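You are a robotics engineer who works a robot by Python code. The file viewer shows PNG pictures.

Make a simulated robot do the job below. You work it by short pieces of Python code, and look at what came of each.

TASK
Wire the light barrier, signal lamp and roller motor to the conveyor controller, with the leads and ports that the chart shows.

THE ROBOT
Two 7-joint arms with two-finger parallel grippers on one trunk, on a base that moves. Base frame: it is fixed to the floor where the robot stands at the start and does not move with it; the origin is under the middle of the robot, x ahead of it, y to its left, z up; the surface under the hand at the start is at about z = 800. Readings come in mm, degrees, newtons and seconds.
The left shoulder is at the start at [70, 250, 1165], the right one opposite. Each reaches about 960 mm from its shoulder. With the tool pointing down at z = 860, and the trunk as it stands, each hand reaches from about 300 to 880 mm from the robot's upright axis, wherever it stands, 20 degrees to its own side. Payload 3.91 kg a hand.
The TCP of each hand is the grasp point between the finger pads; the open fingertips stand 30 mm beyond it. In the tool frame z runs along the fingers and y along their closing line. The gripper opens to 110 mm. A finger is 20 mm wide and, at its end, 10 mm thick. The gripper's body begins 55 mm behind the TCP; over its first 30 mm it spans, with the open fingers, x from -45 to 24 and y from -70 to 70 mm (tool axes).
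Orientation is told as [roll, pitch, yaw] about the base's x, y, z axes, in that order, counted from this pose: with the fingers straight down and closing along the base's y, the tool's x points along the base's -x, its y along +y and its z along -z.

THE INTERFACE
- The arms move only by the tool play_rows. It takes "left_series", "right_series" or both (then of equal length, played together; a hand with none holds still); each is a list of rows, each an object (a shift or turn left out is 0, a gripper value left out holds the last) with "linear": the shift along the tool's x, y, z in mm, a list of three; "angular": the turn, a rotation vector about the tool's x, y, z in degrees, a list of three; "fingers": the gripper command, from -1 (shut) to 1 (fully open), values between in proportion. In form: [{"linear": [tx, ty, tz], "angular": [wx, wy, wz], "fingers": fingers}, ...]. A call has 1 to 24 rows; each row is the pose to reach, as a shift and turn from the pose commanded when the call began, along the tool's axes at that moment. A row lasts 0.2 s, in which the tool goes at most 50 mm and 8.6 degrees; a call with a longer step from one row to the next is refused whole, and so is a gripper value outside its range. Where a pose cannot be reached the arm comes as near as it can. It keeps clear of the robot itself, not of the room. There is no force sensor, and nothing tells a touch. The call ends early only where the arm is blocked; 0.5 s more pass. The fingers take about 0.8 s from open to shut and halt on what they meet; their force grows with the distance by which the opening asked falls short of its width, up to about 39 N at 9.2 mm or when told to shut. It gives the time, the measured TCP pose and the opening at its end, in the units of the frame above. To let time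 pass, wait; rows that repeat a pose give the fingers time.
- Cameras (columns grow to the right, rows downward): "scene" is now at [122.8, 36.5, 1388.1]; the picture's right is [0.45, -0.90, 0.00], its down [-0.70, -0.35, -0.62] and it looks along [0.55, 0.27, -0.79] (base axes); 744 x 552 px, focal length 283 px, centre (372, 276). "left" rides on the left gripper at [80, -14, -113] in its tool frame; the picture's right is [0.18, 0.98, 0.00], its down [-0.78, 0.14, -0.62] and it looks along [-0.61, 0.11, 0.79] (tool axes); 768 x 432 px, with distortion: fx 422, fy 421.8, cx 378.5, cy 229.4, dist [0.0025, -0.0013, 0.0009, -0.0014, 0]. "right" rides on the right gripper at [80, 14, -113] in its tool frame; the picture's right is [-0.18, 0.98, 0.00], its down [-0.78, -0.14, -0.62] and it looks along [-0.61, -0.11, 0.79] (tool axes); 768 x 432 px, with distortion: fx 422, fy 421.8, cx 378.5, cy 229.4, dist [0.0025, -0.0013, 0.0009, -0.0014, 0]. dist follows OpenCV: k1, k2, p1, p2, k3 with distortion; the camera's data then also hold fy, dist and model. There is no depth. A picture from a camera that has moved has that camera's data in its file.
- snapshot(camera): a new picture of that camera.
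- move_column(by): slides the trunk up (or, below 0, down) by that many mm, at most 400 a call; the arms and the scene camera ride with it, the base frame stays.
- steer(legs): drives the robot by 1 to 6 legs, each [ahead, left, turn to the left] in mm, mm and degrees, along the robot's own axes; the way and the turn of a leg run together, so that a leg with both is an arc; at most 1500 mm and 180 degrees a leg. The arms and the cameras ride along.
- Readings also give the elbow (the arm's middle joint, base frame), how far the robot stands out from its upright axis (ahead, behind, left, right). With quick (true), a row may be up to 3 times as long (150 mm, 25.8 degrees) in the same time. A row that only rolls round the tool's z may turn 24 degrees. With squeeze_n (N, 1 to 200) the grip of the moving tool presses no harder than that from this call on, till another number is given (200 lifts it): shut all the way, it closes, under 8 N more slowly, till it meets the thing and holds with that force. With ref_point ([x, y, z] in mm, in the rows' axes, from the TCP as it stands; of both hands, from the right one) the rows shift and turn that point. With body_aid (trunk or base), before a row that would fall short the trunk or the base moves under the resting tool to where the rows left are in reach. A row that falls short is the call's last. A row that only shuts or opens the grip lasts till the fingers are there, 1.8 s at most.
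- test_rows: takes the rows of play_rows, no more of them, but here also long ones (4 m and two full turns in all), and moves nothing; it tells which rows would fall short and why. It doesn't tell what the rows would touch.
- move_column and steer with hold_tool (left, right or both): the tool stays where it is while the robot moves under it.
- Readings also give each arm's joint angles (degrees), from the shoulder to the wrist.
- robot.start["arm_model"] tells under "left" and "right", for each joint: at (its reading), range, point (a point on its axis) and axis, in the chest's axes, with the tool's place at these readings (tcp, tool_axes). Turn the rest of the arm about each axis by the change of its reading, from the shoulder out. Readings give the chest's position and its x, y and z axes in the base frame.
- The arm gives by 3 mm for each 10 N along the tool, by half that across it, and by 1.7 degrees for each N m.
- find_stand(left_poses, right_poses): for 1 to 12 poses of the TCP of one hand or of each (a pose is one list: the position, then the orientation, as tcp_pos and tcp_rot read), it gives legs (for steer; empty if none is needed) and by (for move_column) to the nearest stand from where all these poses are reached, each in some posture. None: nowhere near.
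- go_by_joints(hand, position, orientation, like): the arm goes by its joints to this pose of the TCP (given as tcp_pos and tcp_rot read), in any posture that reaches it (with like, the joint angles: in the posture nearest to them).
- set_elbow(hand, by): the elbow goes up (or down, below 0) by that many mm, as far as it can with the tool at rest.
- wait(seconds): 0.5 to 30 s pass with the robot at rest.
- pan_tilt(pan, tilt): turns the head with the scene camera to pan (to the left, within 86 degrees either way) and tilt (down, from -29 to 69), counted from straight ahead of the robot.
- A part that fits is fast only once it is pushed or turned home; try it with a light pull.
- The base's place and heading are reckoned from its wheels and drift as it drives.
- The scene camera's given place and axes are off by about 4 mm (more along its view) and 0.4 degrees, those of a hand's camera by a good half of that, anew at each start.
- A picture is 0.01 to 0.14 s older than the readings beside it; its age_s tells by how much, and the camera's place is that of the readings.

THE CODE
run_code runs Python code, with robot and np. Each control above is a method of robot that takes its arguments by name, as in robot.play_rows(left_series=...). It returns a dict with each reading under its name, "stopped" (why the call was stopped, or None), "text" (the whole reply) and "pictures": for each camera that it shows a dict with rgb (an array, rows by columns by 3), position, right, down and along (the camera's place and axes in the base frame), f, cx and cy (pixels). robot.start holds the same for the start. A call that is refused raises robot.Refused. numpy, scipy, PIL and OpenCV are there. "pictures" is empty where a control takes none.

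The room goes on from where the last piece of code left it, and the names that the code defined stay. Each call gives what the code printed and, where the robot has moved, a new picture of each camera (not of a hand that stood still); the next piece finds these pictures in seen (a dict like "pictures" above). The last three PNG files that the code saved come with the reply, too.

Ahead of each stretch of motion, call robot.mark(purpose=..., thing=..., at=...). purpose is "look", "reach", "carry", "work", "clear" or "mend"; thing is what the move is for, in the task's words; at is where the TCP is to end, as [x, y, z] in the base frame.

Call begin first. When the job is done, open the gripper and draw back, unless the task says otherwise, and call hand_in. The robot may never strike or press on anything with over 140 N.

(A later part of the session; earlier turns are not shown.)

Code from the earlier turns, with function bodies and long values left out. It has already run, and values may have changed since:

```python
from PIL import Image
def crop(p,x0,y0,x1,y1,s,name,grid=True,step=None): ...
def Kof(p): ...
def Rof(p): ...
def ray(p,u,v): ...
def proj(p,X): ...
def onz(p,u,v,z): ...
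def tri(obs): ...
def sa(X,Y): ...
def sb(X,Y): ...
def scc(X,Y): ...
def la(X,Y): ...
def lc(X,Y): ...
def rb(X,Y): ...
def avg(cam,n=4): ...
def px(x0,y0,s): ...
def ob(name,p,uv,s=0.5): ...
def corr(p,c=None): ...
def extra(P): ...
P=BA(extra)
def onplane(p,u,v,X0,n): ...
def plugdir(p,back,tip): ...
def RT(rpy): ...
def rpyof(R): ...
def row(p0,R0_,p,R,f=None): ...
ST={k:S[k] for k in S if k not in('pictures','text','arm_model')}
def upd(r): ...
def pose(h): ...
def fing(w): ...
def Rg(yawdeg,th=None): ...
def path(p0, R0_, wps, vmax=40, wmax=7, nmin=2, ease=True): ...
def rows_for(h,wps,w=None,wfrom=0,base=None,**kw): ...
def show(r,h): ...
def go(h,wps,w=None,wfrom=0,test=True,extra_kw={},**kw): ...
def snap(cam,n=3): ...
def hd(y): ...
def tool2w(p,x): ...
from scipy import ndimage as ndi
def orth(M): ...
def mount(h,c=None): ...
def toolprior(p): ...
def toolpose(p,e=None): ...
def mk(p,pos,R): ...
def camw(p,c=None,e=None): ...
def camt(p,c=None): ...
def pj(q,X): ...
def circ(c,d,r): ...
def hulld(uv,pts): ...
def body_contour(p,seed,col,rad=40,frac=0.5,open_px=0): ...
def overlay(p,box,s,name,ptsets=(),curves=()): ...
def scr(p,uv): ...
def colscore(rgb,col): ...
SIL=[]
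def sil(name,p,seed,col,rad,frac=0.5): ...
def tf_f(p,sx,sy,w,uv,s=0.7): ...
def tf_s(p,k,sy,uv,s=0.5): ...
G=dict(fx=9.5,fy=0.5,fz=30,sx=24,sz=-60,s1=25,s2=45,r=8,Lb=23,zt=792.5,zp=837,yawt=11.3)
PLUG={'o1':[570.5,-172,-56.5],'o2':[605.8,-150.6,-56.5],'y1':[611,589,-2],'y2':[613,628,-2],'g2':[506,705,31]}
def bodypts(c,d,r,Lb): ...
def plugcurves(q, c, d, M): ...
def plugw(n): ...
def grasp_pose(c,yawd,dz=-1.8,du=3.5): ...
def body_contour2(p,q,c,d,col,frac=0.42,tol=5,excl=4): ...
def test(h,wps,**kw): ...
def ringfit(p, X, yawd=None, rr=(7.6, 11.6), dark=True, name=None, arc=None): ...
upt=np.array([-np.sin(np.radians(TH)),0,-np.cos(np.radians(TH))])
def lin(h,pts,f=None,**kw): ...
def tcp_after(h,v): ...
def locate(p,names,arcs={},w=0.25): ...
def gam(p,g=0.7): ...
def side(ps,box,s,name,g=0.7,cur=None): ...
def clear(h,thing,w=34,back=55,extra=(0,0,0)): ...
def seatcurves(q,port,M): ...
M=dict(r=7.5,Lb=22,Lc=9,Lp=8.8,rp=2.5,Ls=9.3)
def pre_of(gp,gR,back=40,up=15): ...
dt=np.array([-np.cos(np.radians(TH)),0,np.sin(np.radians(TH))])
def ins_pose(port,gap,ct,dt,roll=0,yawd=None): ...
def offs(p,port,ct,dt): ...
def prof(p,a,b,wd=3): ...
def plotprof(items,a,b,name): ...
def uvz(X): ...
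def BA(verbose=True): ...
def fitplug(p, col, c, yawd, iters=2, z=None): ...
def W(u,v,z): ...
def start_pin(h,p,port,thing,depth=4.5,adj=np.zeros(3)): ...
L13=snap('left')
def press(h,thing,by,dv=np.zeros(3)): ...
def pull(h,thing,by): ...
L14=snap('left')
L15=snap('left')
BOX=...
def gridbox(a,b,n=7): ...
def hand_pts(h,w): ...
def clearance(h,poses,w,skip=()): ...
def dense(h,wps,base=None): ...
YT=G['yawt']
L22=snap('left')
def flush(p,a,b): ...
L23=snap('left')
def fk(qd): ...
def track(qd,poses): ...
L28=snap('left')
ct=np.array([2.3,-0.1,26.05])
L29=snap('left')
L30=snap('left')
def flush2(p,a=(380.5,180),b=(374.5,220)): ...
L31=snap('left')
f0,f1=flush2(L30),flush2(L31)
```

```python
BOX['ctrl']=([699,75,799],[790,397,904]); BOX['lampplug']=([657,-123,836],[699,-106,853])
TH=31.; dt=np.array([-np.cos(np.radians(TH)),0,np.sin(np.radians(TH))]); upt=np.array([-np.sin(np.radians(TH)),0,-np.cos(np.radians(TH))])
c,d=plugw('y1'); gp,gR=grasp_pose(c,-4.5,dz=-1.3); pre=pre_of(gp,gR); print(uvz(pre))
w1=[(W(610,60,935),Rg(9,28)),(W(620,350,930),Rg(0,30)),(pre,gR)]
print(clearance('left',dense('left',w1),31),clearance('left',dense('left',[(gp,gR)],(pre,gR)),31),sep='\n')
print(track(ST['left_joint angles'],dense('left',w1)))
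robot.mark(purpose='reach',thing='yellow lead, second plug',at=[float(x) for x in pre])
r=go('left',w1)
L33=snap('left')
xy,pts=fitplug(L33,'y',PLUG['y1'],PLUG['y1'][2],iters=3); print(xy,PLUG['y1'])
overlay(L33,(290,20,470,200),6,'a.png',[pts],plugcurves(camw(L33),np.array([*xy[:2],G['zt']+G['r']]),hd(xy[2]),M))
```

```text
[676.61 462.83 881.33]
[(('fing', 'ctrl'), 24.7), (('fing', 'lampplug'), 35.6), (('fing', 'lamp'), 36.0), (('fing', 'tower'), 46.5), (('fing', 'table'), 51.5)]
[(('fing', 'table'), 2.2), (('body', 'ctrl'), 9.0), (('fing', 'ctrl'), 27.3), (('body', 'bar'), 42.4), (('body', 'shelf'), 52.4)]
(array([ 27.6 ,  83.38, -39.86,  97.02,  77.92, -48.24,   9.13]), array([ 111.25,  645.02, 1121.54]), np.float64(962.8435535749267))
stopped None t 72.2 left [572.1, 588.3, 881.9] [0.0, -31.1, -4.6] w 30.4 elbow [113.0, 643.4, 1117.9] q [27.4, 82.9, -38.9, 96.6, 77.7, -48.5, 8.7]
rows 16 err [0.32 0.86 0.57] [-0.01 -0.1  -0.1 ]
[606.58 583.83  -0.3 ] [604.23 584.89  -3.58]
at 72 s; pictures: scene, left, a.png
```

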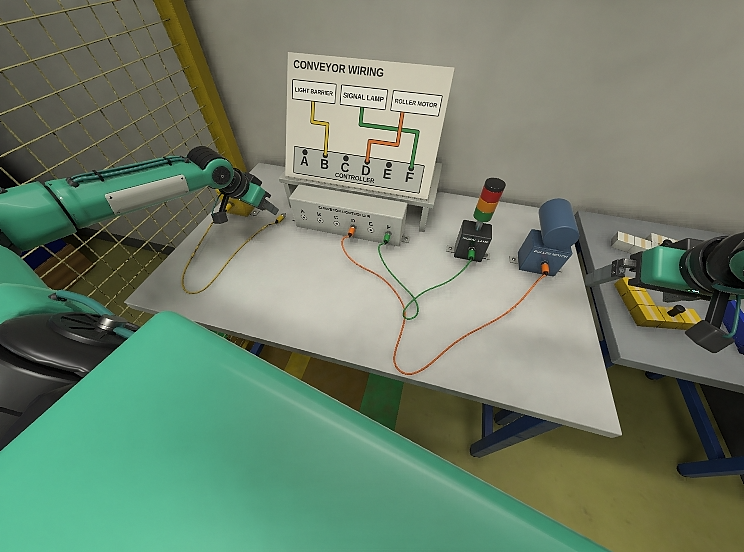

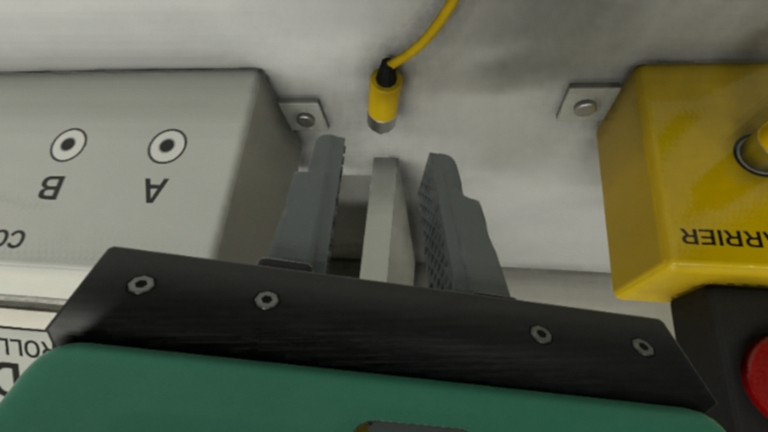

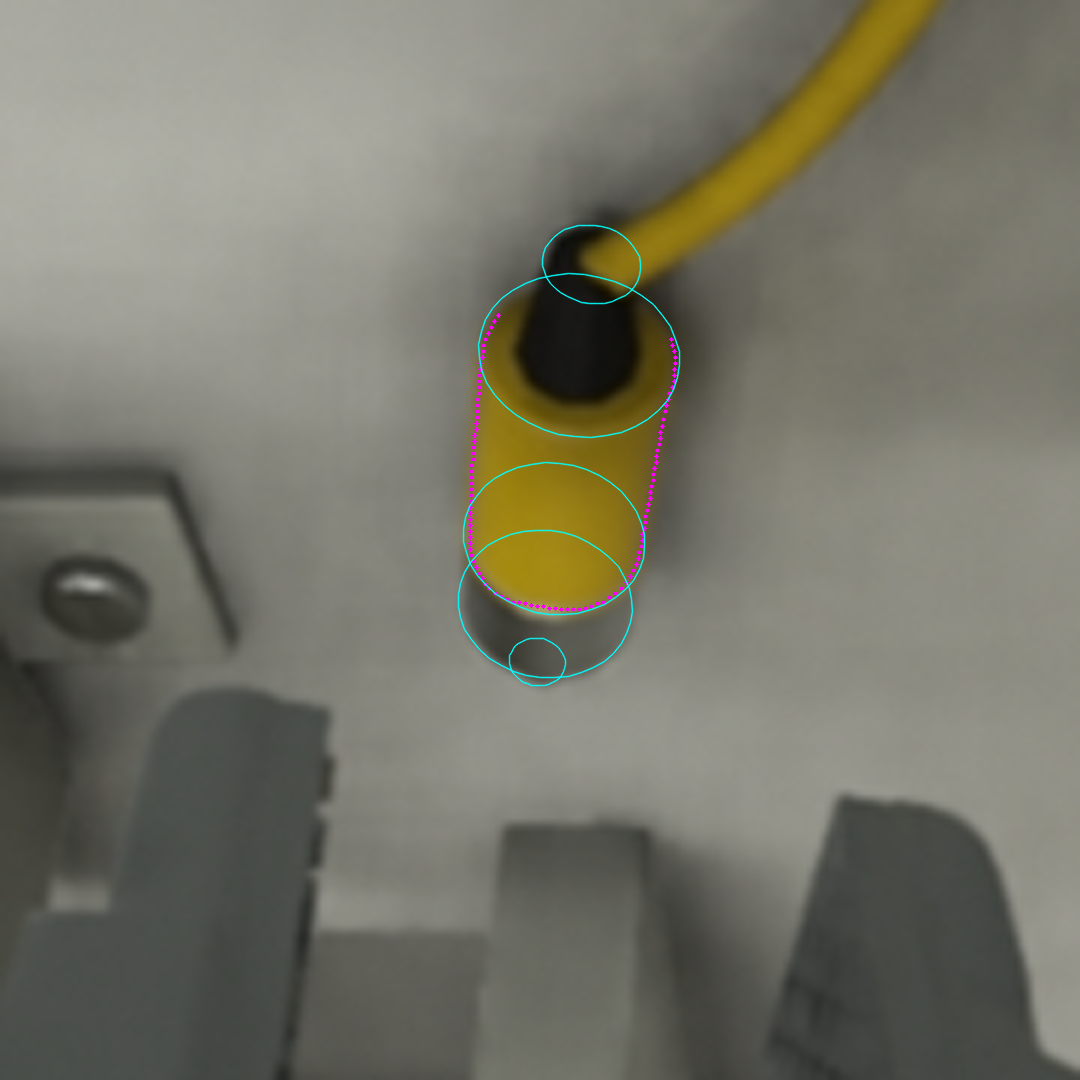

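```python
for n,uv,rad in locate(L33,'AB'): ob(n,L33,uv,0.25)
PLUG['y1b']=xy; SIL.append(('y1b',L33,pts)); BA(False)
c,d=plugw('y1b'); print(PLUG['y1b'],L33['e']); gp,gR=grasp_pose(c,-2.5,dz=-1.5)
cl=clearance('left',dense('left',[(gp,gR)],toolpose(L33)),31); print(cl)
assert all(v>4 for k,v in cl if k[1]!='table')
robot.mark(purpose='reach',thing='yellow lead, second plug',at=[float(x) for x in gp])
r=go('left',[(gp,gR)],base=toolpose(L33),vmax=22)
L34=snap('left')
x,pts=fitplug(L34,'y',PLUG['y1b'],PLUG['y1b'][2]); SIL.append(('y1b',L34,pts))
for n,uv,rad in locate(L34,['A']): ob(n,L34,uv,0.3)
BA(False); c,d=plugw('y1b')
pt,Rt=toolpose(L34); ct=Rt.T@(c-pt); print('plug in tool',ct,Rt.T@d,L34['e'],(ct-[0,0,30])@upt)
r=robot.play_rows(left_series=[{'fingers':-1}]); upd(r); show(r,'left')
L35=snap('left')
ct[1]=0.1
Image.fromarray(np.hstack([overlay(gam(L34),(350,112,412,216),9,None,[pts],plugcurves(camw(L34),c,d,M)),overlay(gam(L35),(350,112,412,216),9,None,[],plugcurves(camt(L35),ct,dt,M))])).save('a.png')
```

```text
e [ 0.1   0.49  0.05 -0.    0.    0.01] res [ 0.13  0.24 -0.08 -0.24] rad [np.float64(8.04), np.float64(7.92)]
[606.71 584.23  -0.31] [ 0.13  0.38  0.02 -0.01  0.    0.  ]
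[(('fing', 'table'), 2.0), (('body', 'ctrl'), 4.6), (('fing', 'ctrl'), 26.0), (('body', 'bar'), 43.8), (('body', 'shelf'), 51.1)]
stopped None t 73.2 left [594.6, 583.9, 832.3] [-0.4, -31.0, -2.6] w 30.4 elbow [137.5, 634.4, 1073.2] q [27.5, 75.8, -40.0, 91.1, 71.8, -47.9, 10.0]
rows 3 err [-0.17 -0.85  0.44] [-0.34  0.02 -0.31]
e [ 0.24  0.12  0.57  0.   -0.   -0.01] res [0.   0.05] rad [np.float64(8.07)]
plug in tool [ 2.95  0.96 27.3 ] [-0.86  0.04  0.52] [ 0.24  0.07  0.47  0.01 -0.   -0.01] 0.793238715852062
stopped None t 73.8 left [597.2, 583.6, 830.8] [0.2, -30.6, -2.8] w 13.8 elbow [135.9, 634.7, 1074.6] q [27.8, 75.5, -40.2, 91.2, 71.1, -48.6, 10.4]
at 74 s; pictures: scene, left, a.png
```

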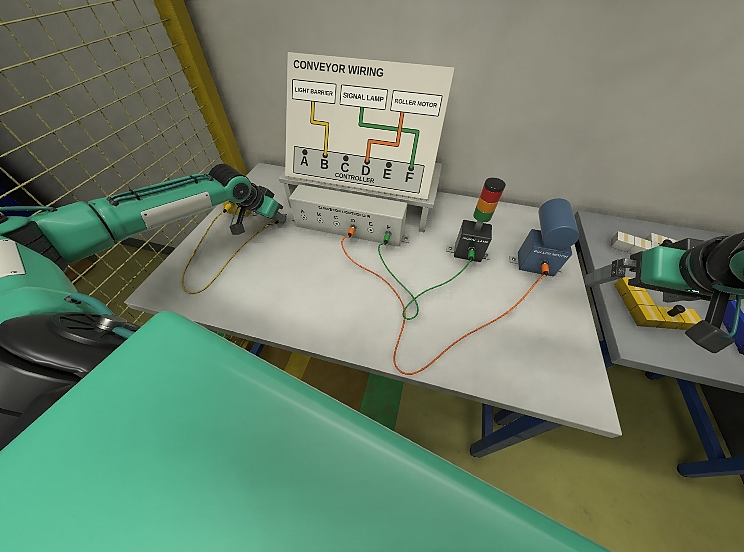

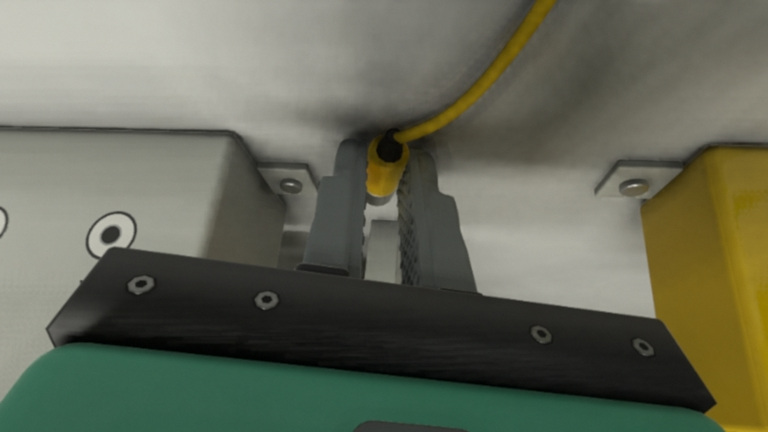

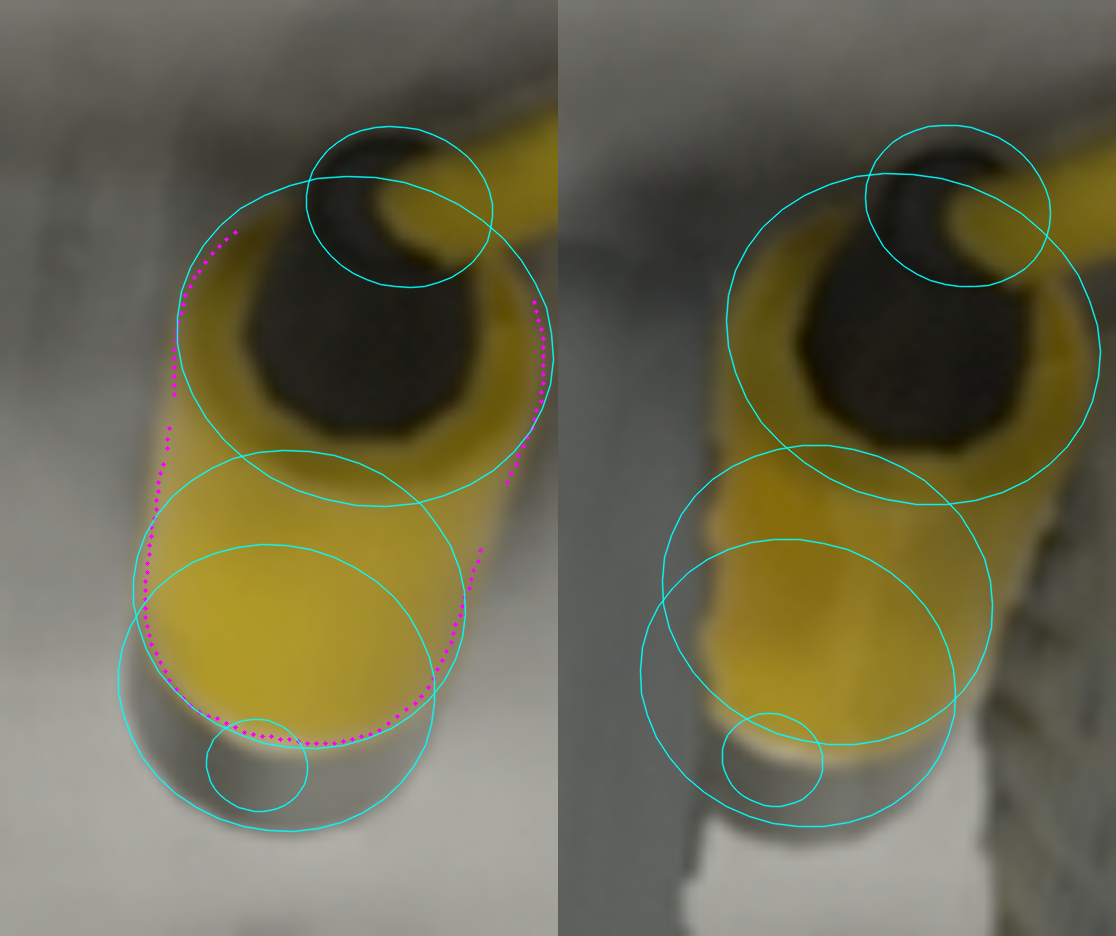

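```python
ct=np.array([2.45,0.05,26.8])
ep,eR=ins_pose(P['B'],25,ct,dt); print(uvz(ep),uvz(pose('left')[0]))
w2=[(W(660,461,868),Rg(-2)),(W(622,400,888),Rg(5)),(ep,eR)]
print(clearance('left',dense('left',w2),14),clearance('left',[(ep+hd(YT)*35,eR)],32),sep='\n')
robot.mark(purpose='carry',thing='yellow lead to controller port B',at=[float(x) for x in ep])
r=go('left',w2,vmax=28)
L36=snap('left')
for n,uv,rad in locate(L36,'ABC',arcs={'B':(85,275),'A':(100,290),'C':(-70,70)}): print(n,uv,rad)
print(offs(L36,P['B'],ct,dt))
overlay(gam(L36),(330,100,440,260),7,'a.png',[pj(camw(L36),P['B'])],plugcurves(camt(L36),ct,dt,M))
Image.fromarray(np.hstack([ringfit(L36,P[n],arc={'B':(85,275),'A':(100,290),'C':(-70,70)}.get(n))[3] for n in 'ABC'])).save('b.png')
```

```text
[632.75 310.22 869.2 ] [700.77 454.05 830.8 ]
[(('fing', 'table'), 7.2), (('body', 'ctrl'), 9.1), (('fing', 'ctrl'), 33.9), (('body', 'bar'), 45.7), (('body', 'shelf'), 54.8)]
[(('fing', 'ctrl'), 7.2), (('fing', 'table'), 39.3), (('body', 'ctrl'), 41.2), (('fing', 'Dplug'), 60.5), (('body', 'Dplug'), 72.1)]
stopped None t 76.8 left [557.4, 431.4, 869.1] [-0.4, -31.2, 11.9] w 13.8 elbow [154.7, 625.0, 1047.8] q [30.0, 71.1, -41.3, 116.5, 46.0, -68.8, 54.7]
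rows 10 err [-1.55  2.23 -0.1 ] [-0.29 -0.27  0.21]
e [-0.2  -0.14 -0.96  0.01  0.01 -0.  ] res [-0.31 -0.13  0.55 -0.05 -0.23  0.06] rad [np.float64(8.1), np.float64(8.04), np.float64(8.1)]
A [458.09 232.99] 8.095662536094629
B [361.82 218.01] 8.037709295702442
C [260.77 202.25] 8.103008085942012
(np.float64(26.606190053466033), array([ 0.3, -1.9,  0.5]))
at 77 s; pictures: scene, left, a.png, b.png
```

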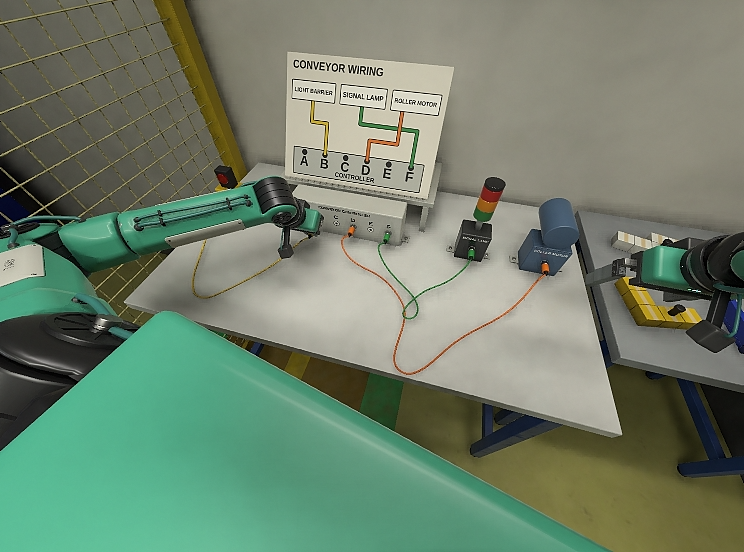

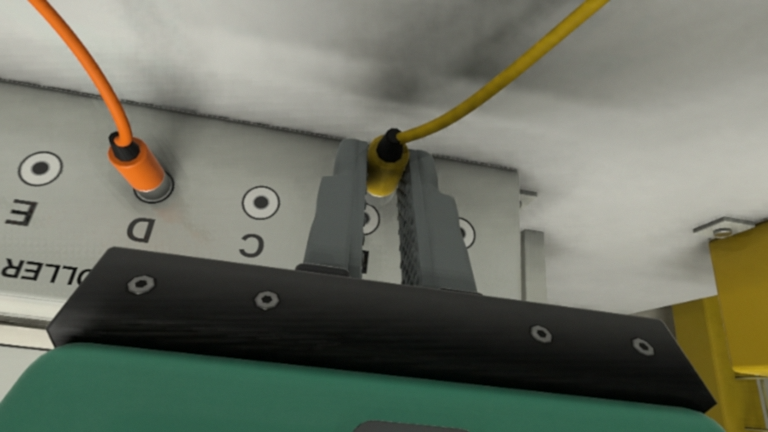

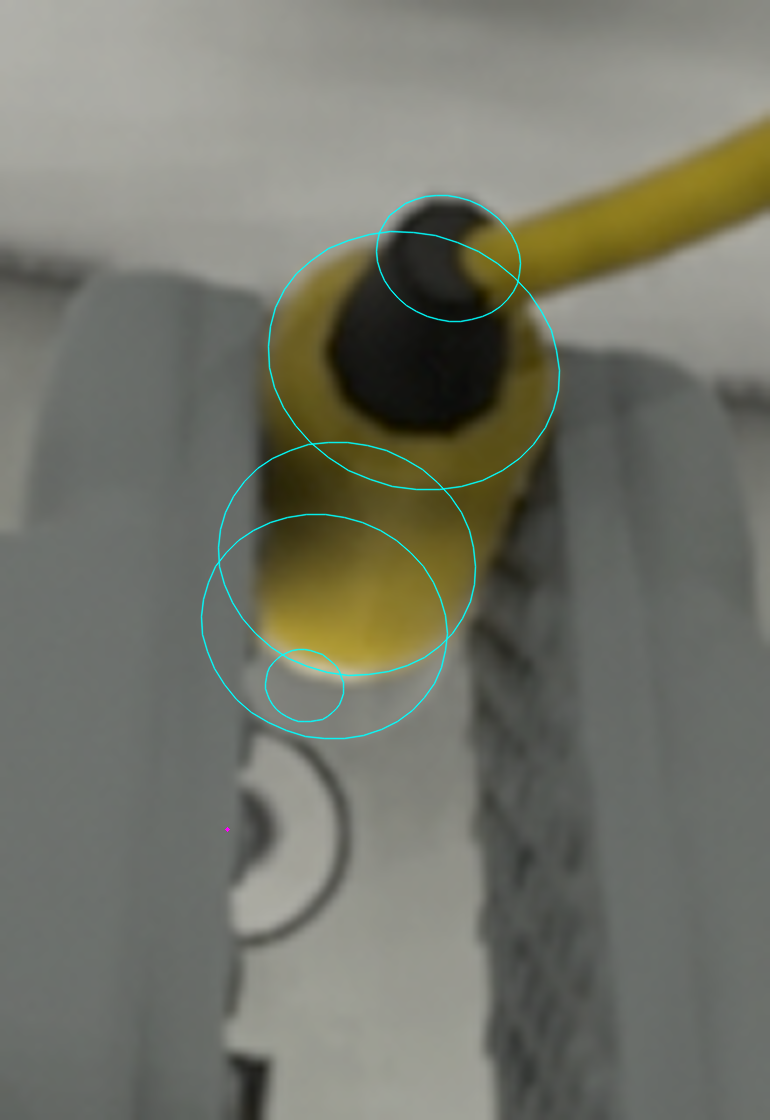

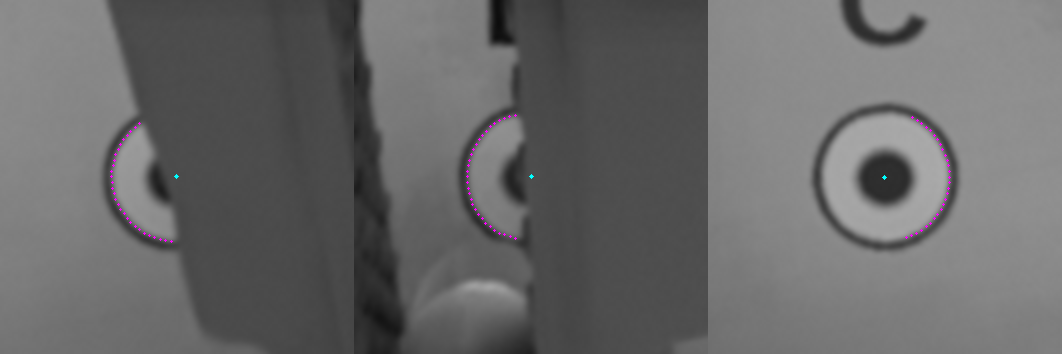

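```python
locate(L36,'BCE',arcs={'B':(85,275)})
r=start_pin('left',L36,P['B'],'yellow lead to controller port B')
L37=snap('left'); locate(L37,'AC',arcs={'A':(70,290)}); print(offs(L37,P['B'],ct,dt))
side([L36,L37,L13],(350,112,416,226),8,'a.png')
```

```text
e [ 0.05 -0.04 -1.05  0.01  0.01 -0.04] res [ 0.21 -0.22 -0.33 -0.25  0.12  0.32] rad [np.float64(8.04), np.float64(8.01), np.float64(8.01)]
gap,e 26.343773429727573 [ 0.25 -1.97  0.42]
stopped None t 78.5 left [586.8, 433.7, 868.4] [-0.4, -31.0, 11.8] w 13.8 elbow [174.4, 611.8, 1030.2] q [33.0, 67.2, -41.5, 111.4, 46.7, -70.2, 50.7]
e [-0.31  0.83 -0.82 -0.02  0.    0.02] res [-0.04  0.18  0.14 -0.24] rad [np.float64(8.08), np.float64(8.02)]
(np.float64(-2.2619784818474002), array([-0.21, -0.01, -0.34]))
at 78 s; pictures: scene, left, a.png
```

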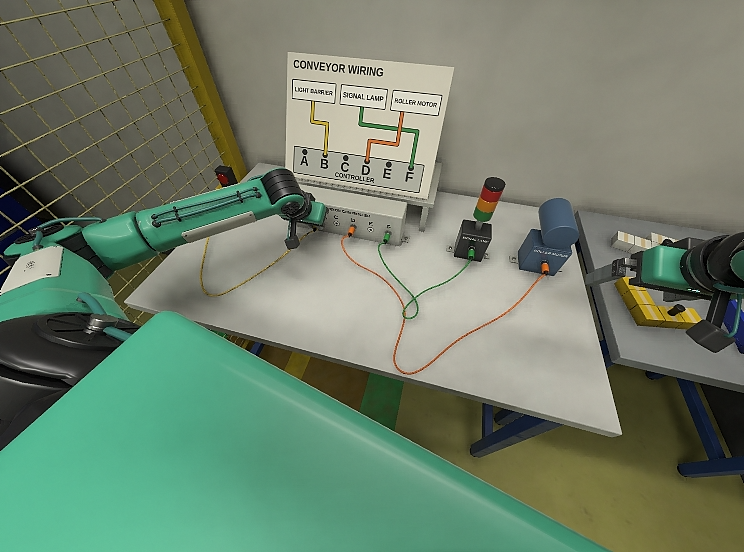

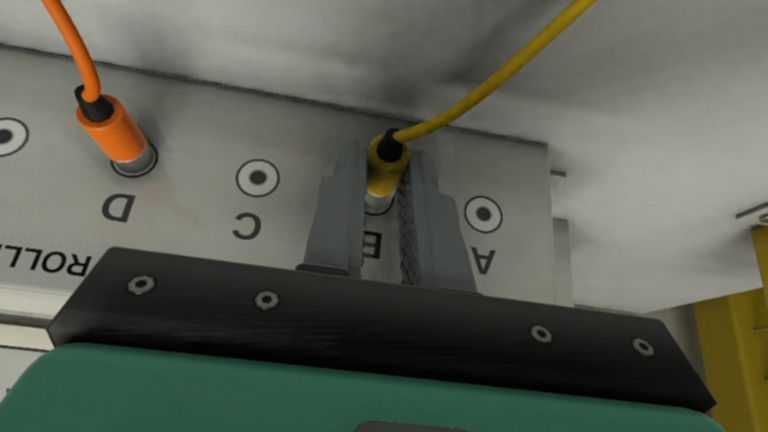

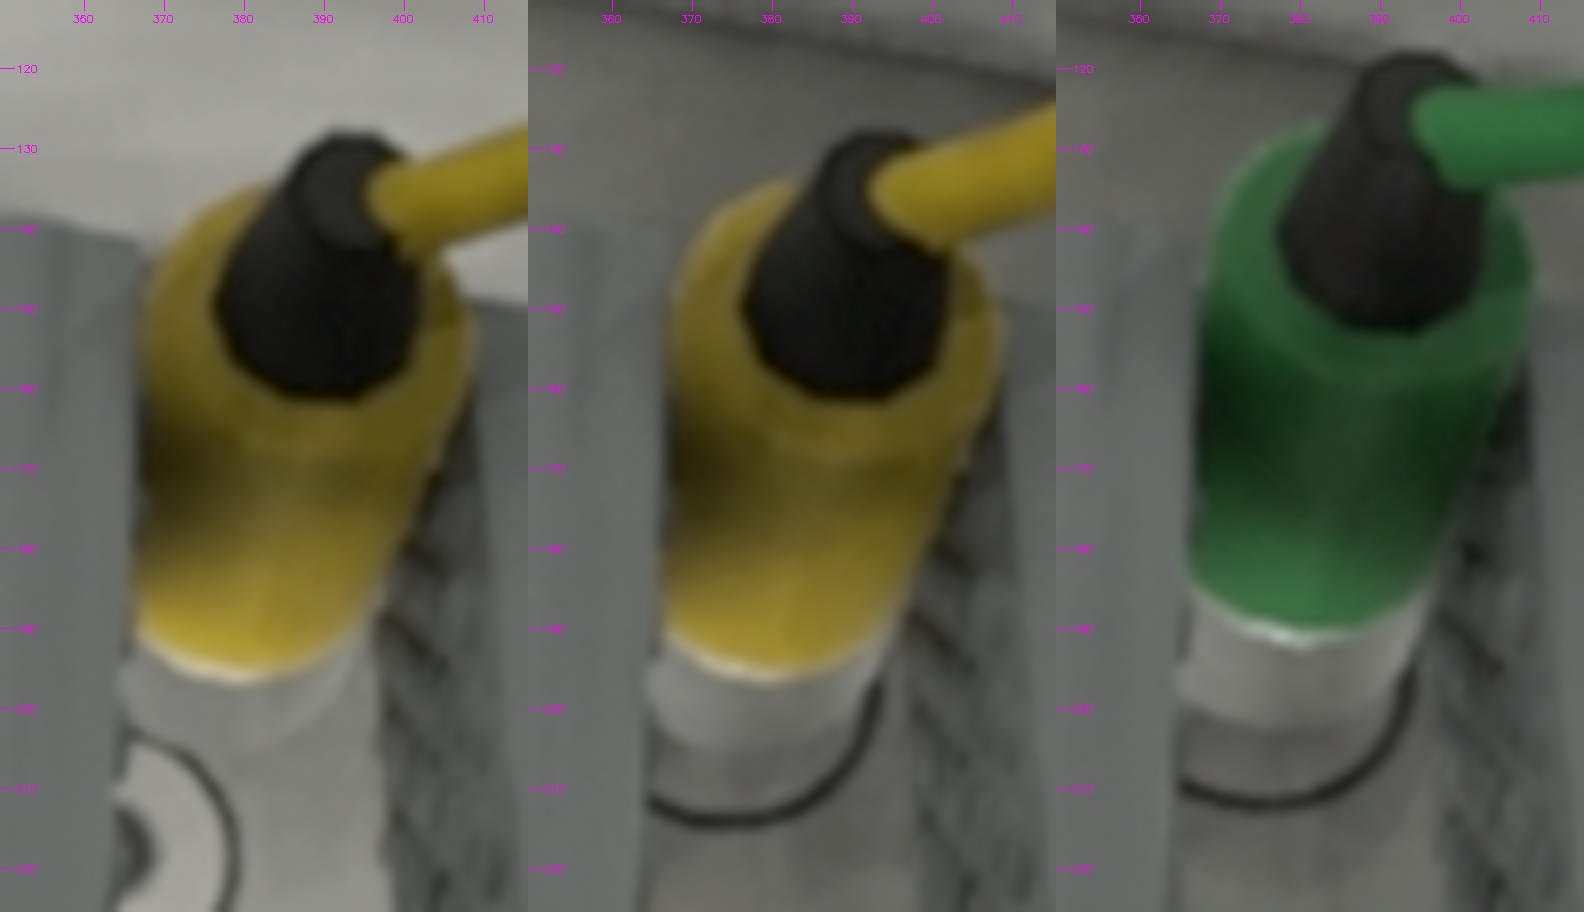

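```python
r=press('left','press the yellow plug into port B',13)
L38=snap('left'); locate(L38,'AC'); print(offs(L38,P['B'],ct,dt),flush2(L37),flush2(L38))
side([L37,L38,L14],(350,112,416,226),8,'a.png')
```

```text
stopped None t 79.6 left [592.5, 436.0, 869.8] [0.0, -30.1, 11.6] w 13.7 elbow [181.4, 607.7, 1027.2] q [34.4, 65.7, -41.8, 109.5, 47.3, -71.6, 49.2]
e [-0.63  0.11 -0.77 -0.    0.    0.  ] res [ 0.04  0.01  0.   -0.1 ] rad [np.float64(8.07), np.float64(8.04)]
(np.float64(-8.293257241348364), array([-0.19,  0.  , -0.31])) 17.0 11.6
at 80 s; pictures: scene, left, a.png
```

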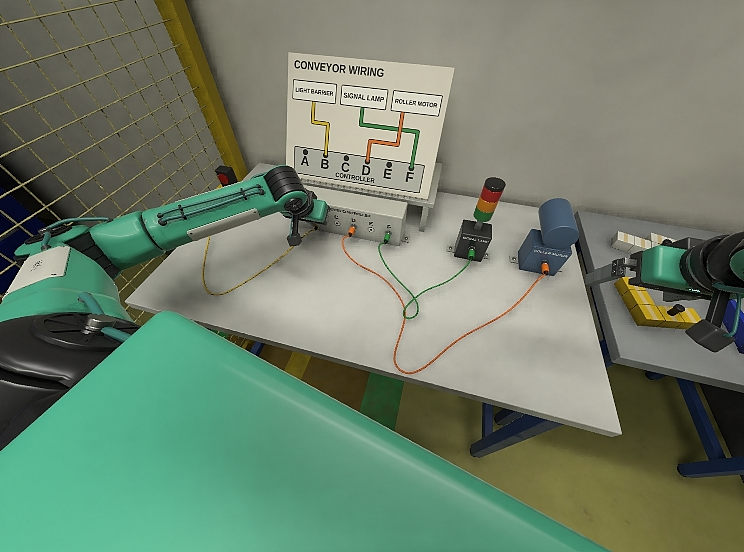

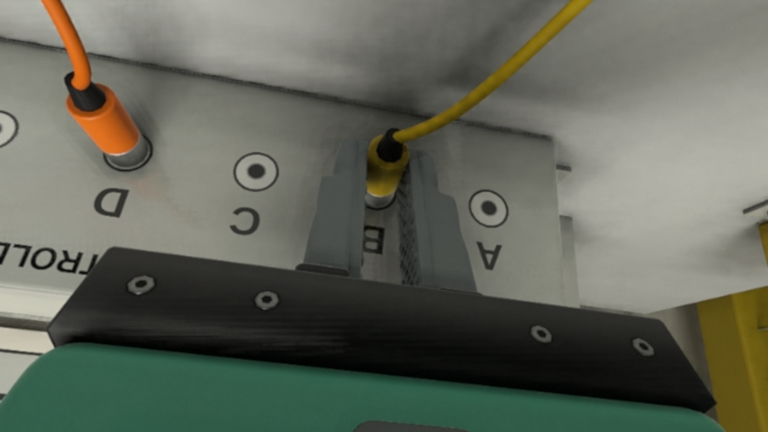

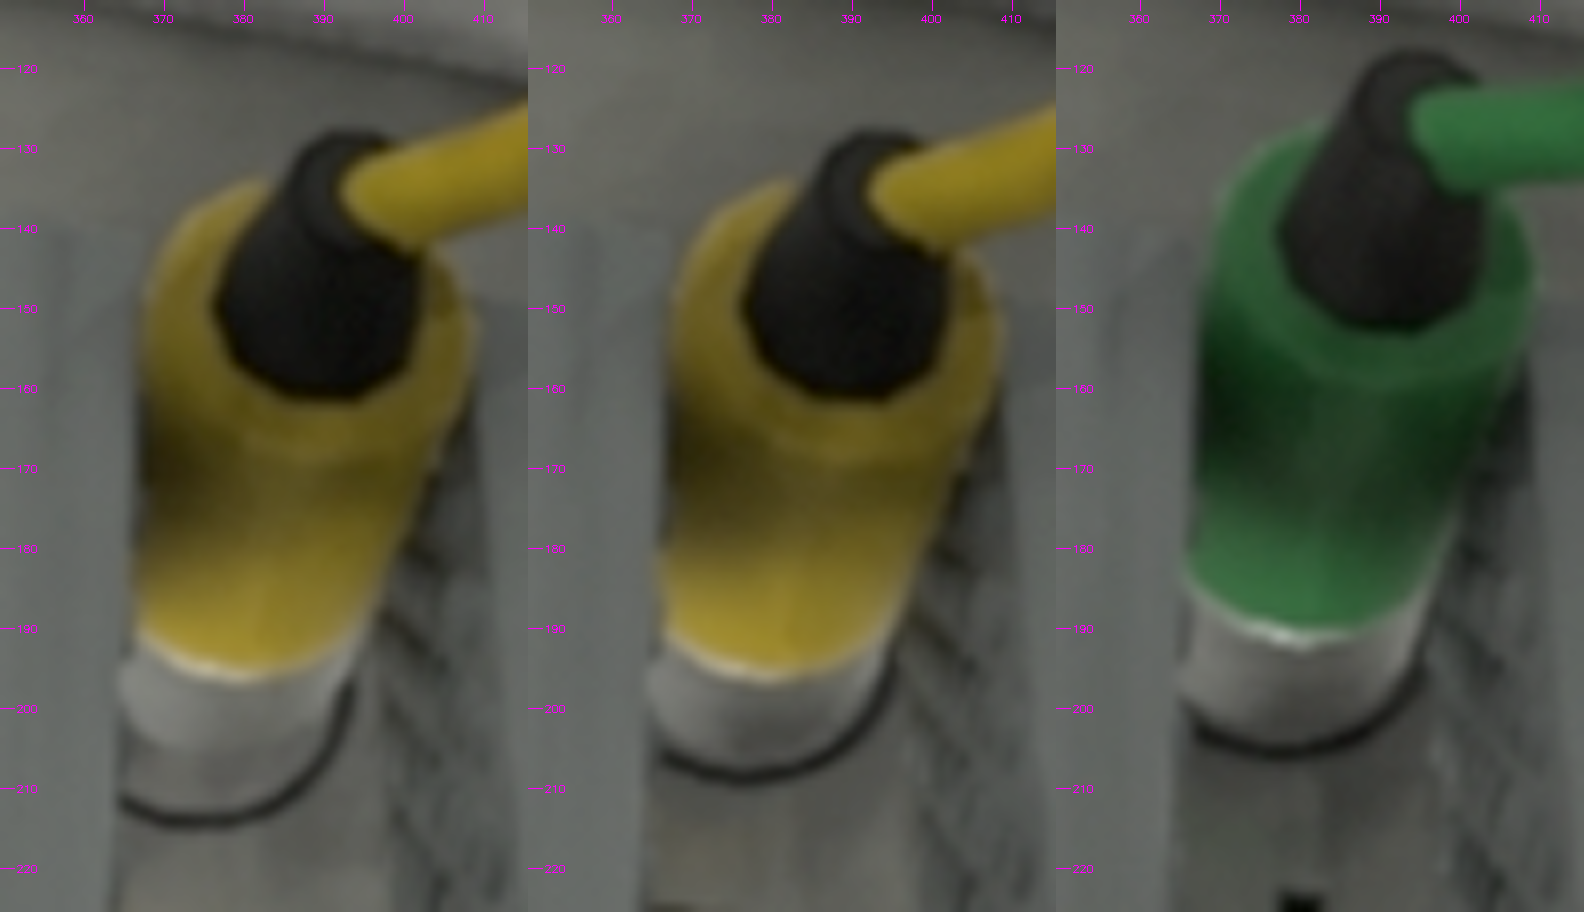

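```python
r=pull('left','light pull on the yellow plug in port B',11)
L39=snap('left'); locate(L39,'AC'); print(offs(L39,P['B'],ct,dt))
f0,f1=flush2(L38),flush2(L39); print(f0,f1)
side([L38,L39],(350,112,416,226),8,'a.png')
if abs(f1-f0)<0.6:
    p,R=pose('left'); end=W(545,330,1005); wps=[(p-R[:,2]*55,R),(end,R)]
    rows=[{'fingers':fing(33)}]+rows_for('left',wps,w=110,wfrom=3,vmax=32)
    print(len(rows),robot.test_rows(left_series=rows)['text'],clearance('left',dense('left',wps)[6:],110))
    robot.mark(purpose='clear',thing='yellow plug in port B',at=[float(x) for x in end])
    r=robot.play_rows(left_series=rows); upd(r); show(r,'left')
    L40=snap('left'); scF=snap('scene',4); RF=snap('right')
    crop(L40,130,0,560,170,3,'b.png',grid=False); crop(RF,400,40,720,190,4,'c.png',grid=False)
```

```text
stopped None t 80.2 left [592.1, 436.0, 869.3] [0.0, -31.0, 11.7] w 13.8 elbow [176.5, 610.2, 1029.8] q [33.5, 66.5, -41.5, 110.6, 46.5, -70.7, 50.2]
e [-0.88  0.64 -0.29 -0.03  0.    0.03] res [ 0.08  0.39  0.02 -0.41] rad [np.float64(8.06), np.float64(8.03)]
(np.float64(-8.284340723455081), array([-0.2 , -0.01, -0.34]))
11.6 11.8
8 every row is in reach [(('fing', 'ctrl'), 35.8), (('fing', 'Dplug'), 42.1), (('fing', 'table'), 85.8), (('body', 'ctrl'), 95.8), (('fing', 'shelf'), 102.3)]
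stopped None t 82.9 left [467.2, 430.8, 1004.8] [-0.3, -30.8, 11.8] w 110.0 elbow [87.8, 649.9, 1169.1] q [33.3, 91.0, -32.6, 134.0, 64.7, -72.7, 59.4]
at 83 s; pictures: scene, left, a.png, b.png, c.png
```

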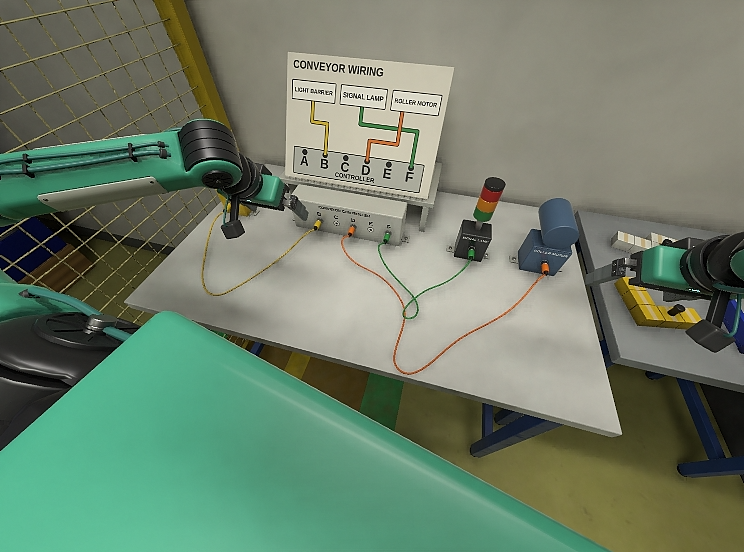

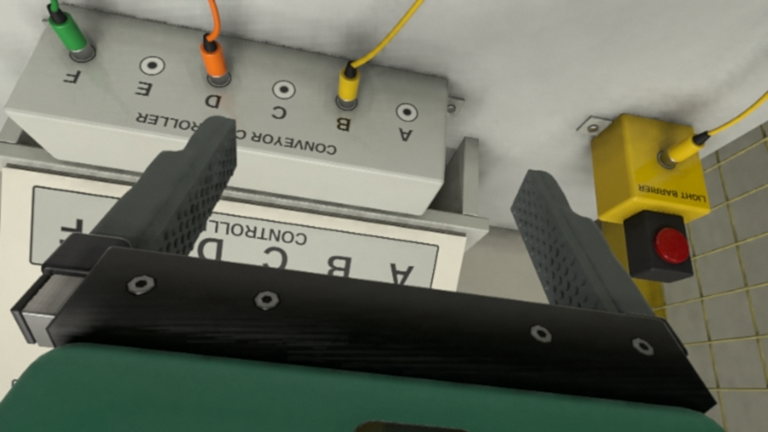

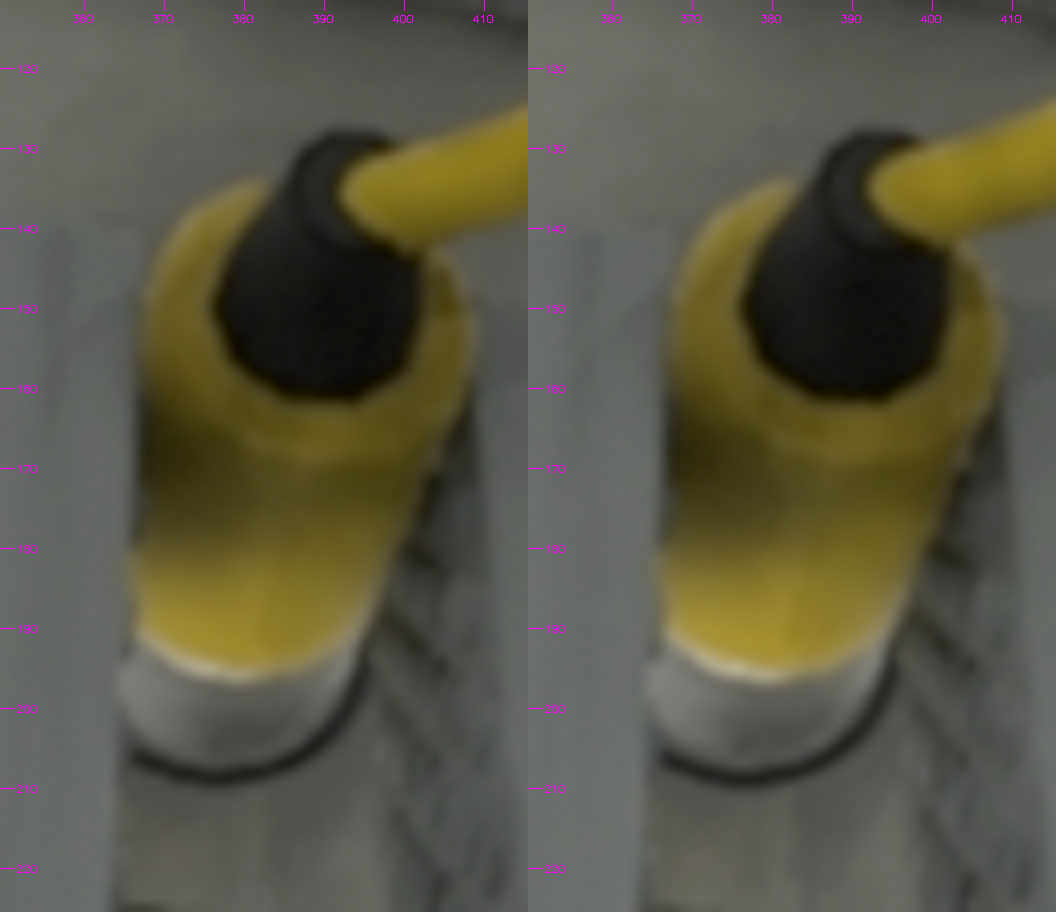

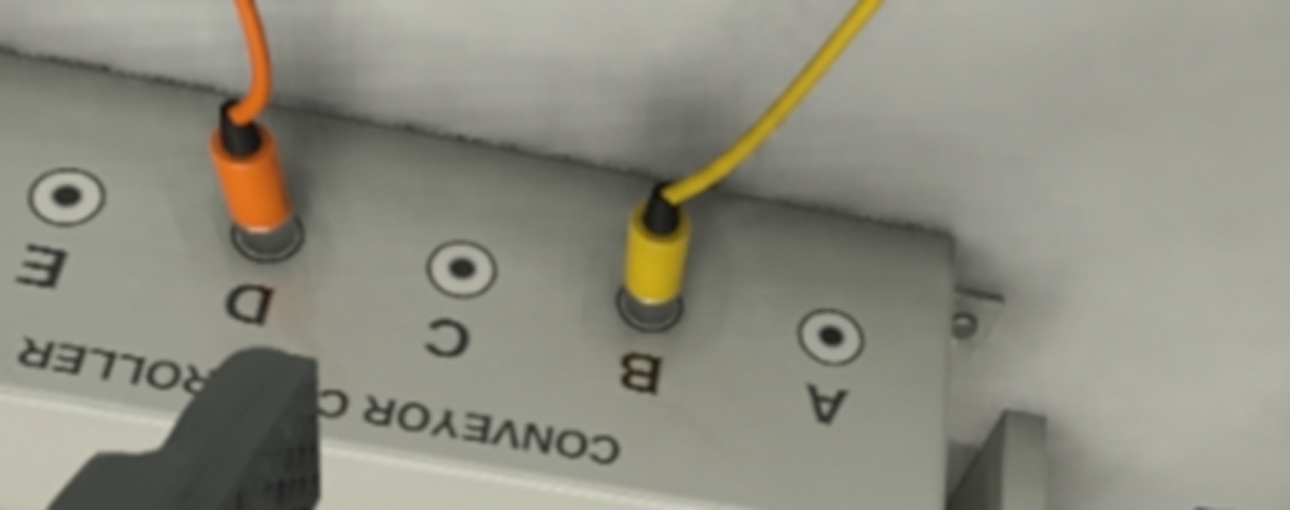

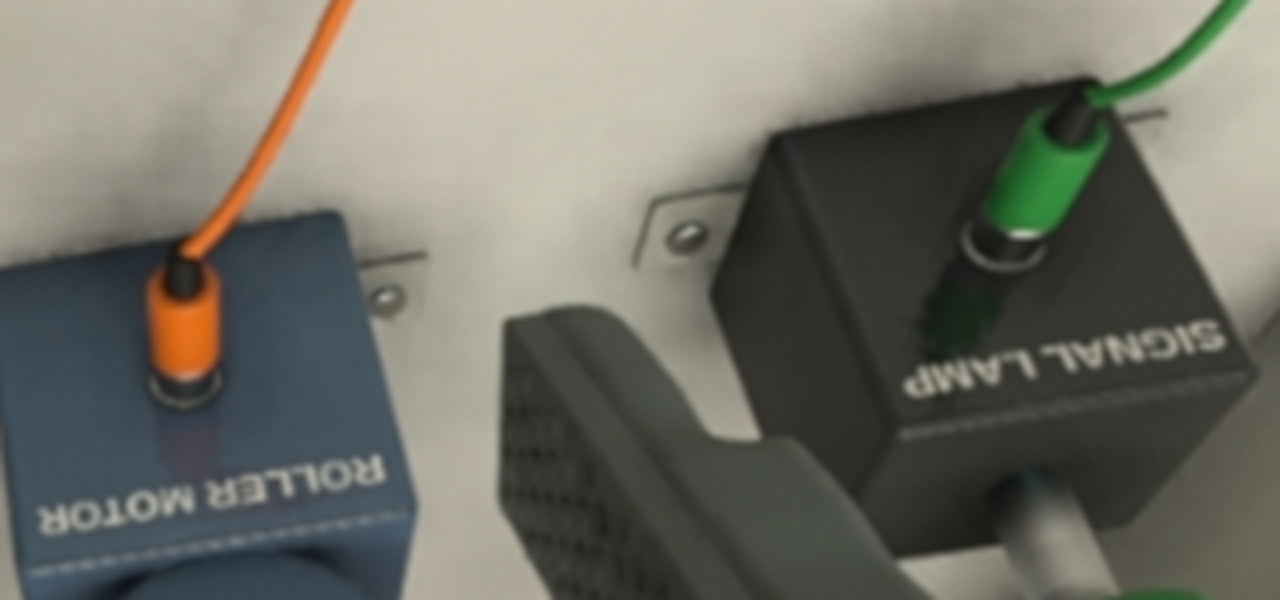

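```python
locate(L40,'ACE'); Mf=dict(r=7.5,Lb=22,Lc=10,Lp=0,rp=2.5,Ls=9.3)
ims=[]
for p,n in[(L40,'F'),(L40,'D'),(L40,'B'),(L40,'bar'),(RF,'lamp'),(RF,'motor')]:
    q=camw(p); m=pj(q,P[n]-hd(YT)*18).astype(int); y0=max(m[1]-36,0)
    ims.append(overlay(gam(p,.8),(m[0]-36,y0,m[0]+36,y0+72),6,None,[],seatcurves(q,P[n],Mf)[:3]))
Image.fromarray(np.vstack([np.hstack(ims[:3]),np.hstack(ims[3:])])).save('a.png')
```

```text
e [-0.09  0.34  0.41 -0.   -0.01  0.  ] res [ 0.06  0.1   0.16 -0.02 -0.15  0.01] rad [np.float64(7.85), np.float64(7.78), np.float64(7.81)]
at 83 s; pictures: a.png
```

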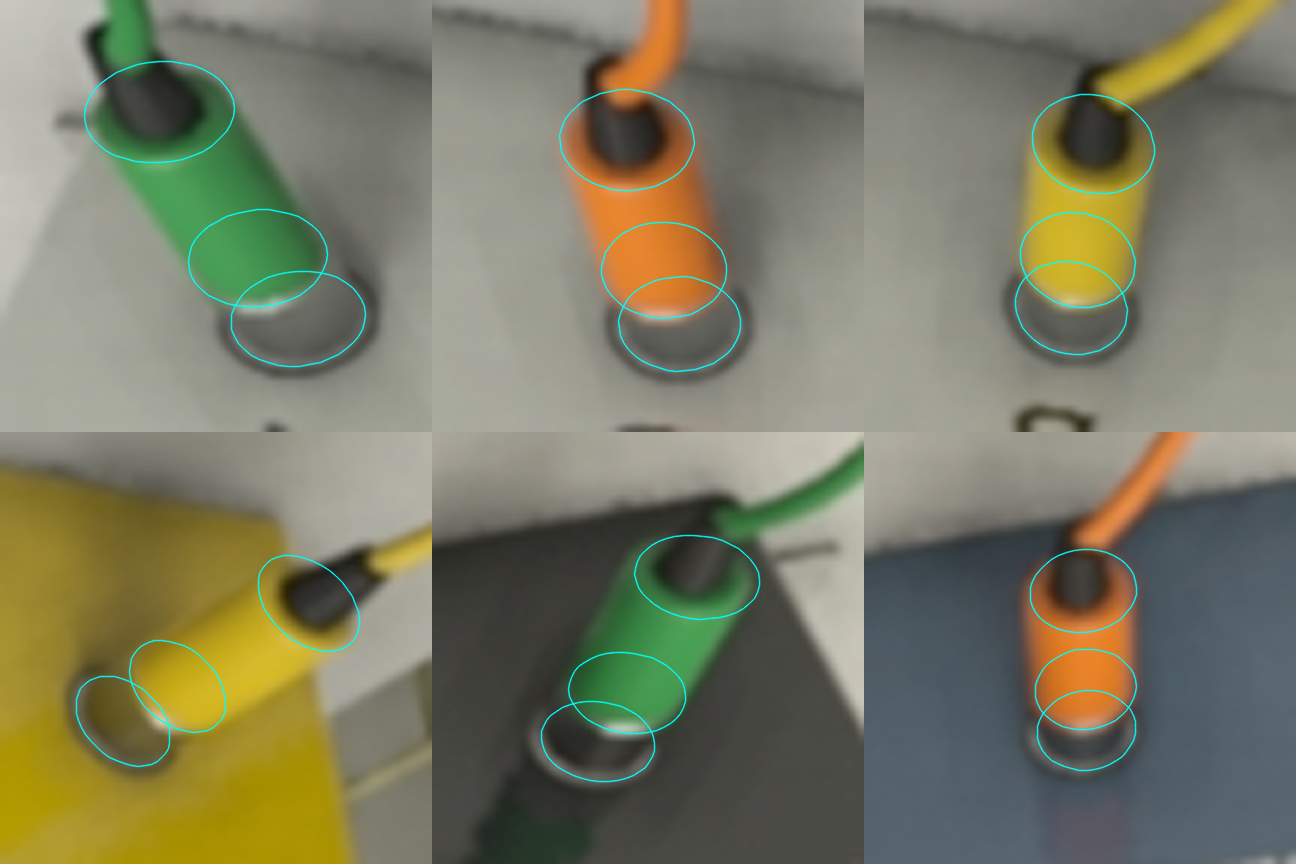

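Request:
hand_in()

```text
Handed in.
```

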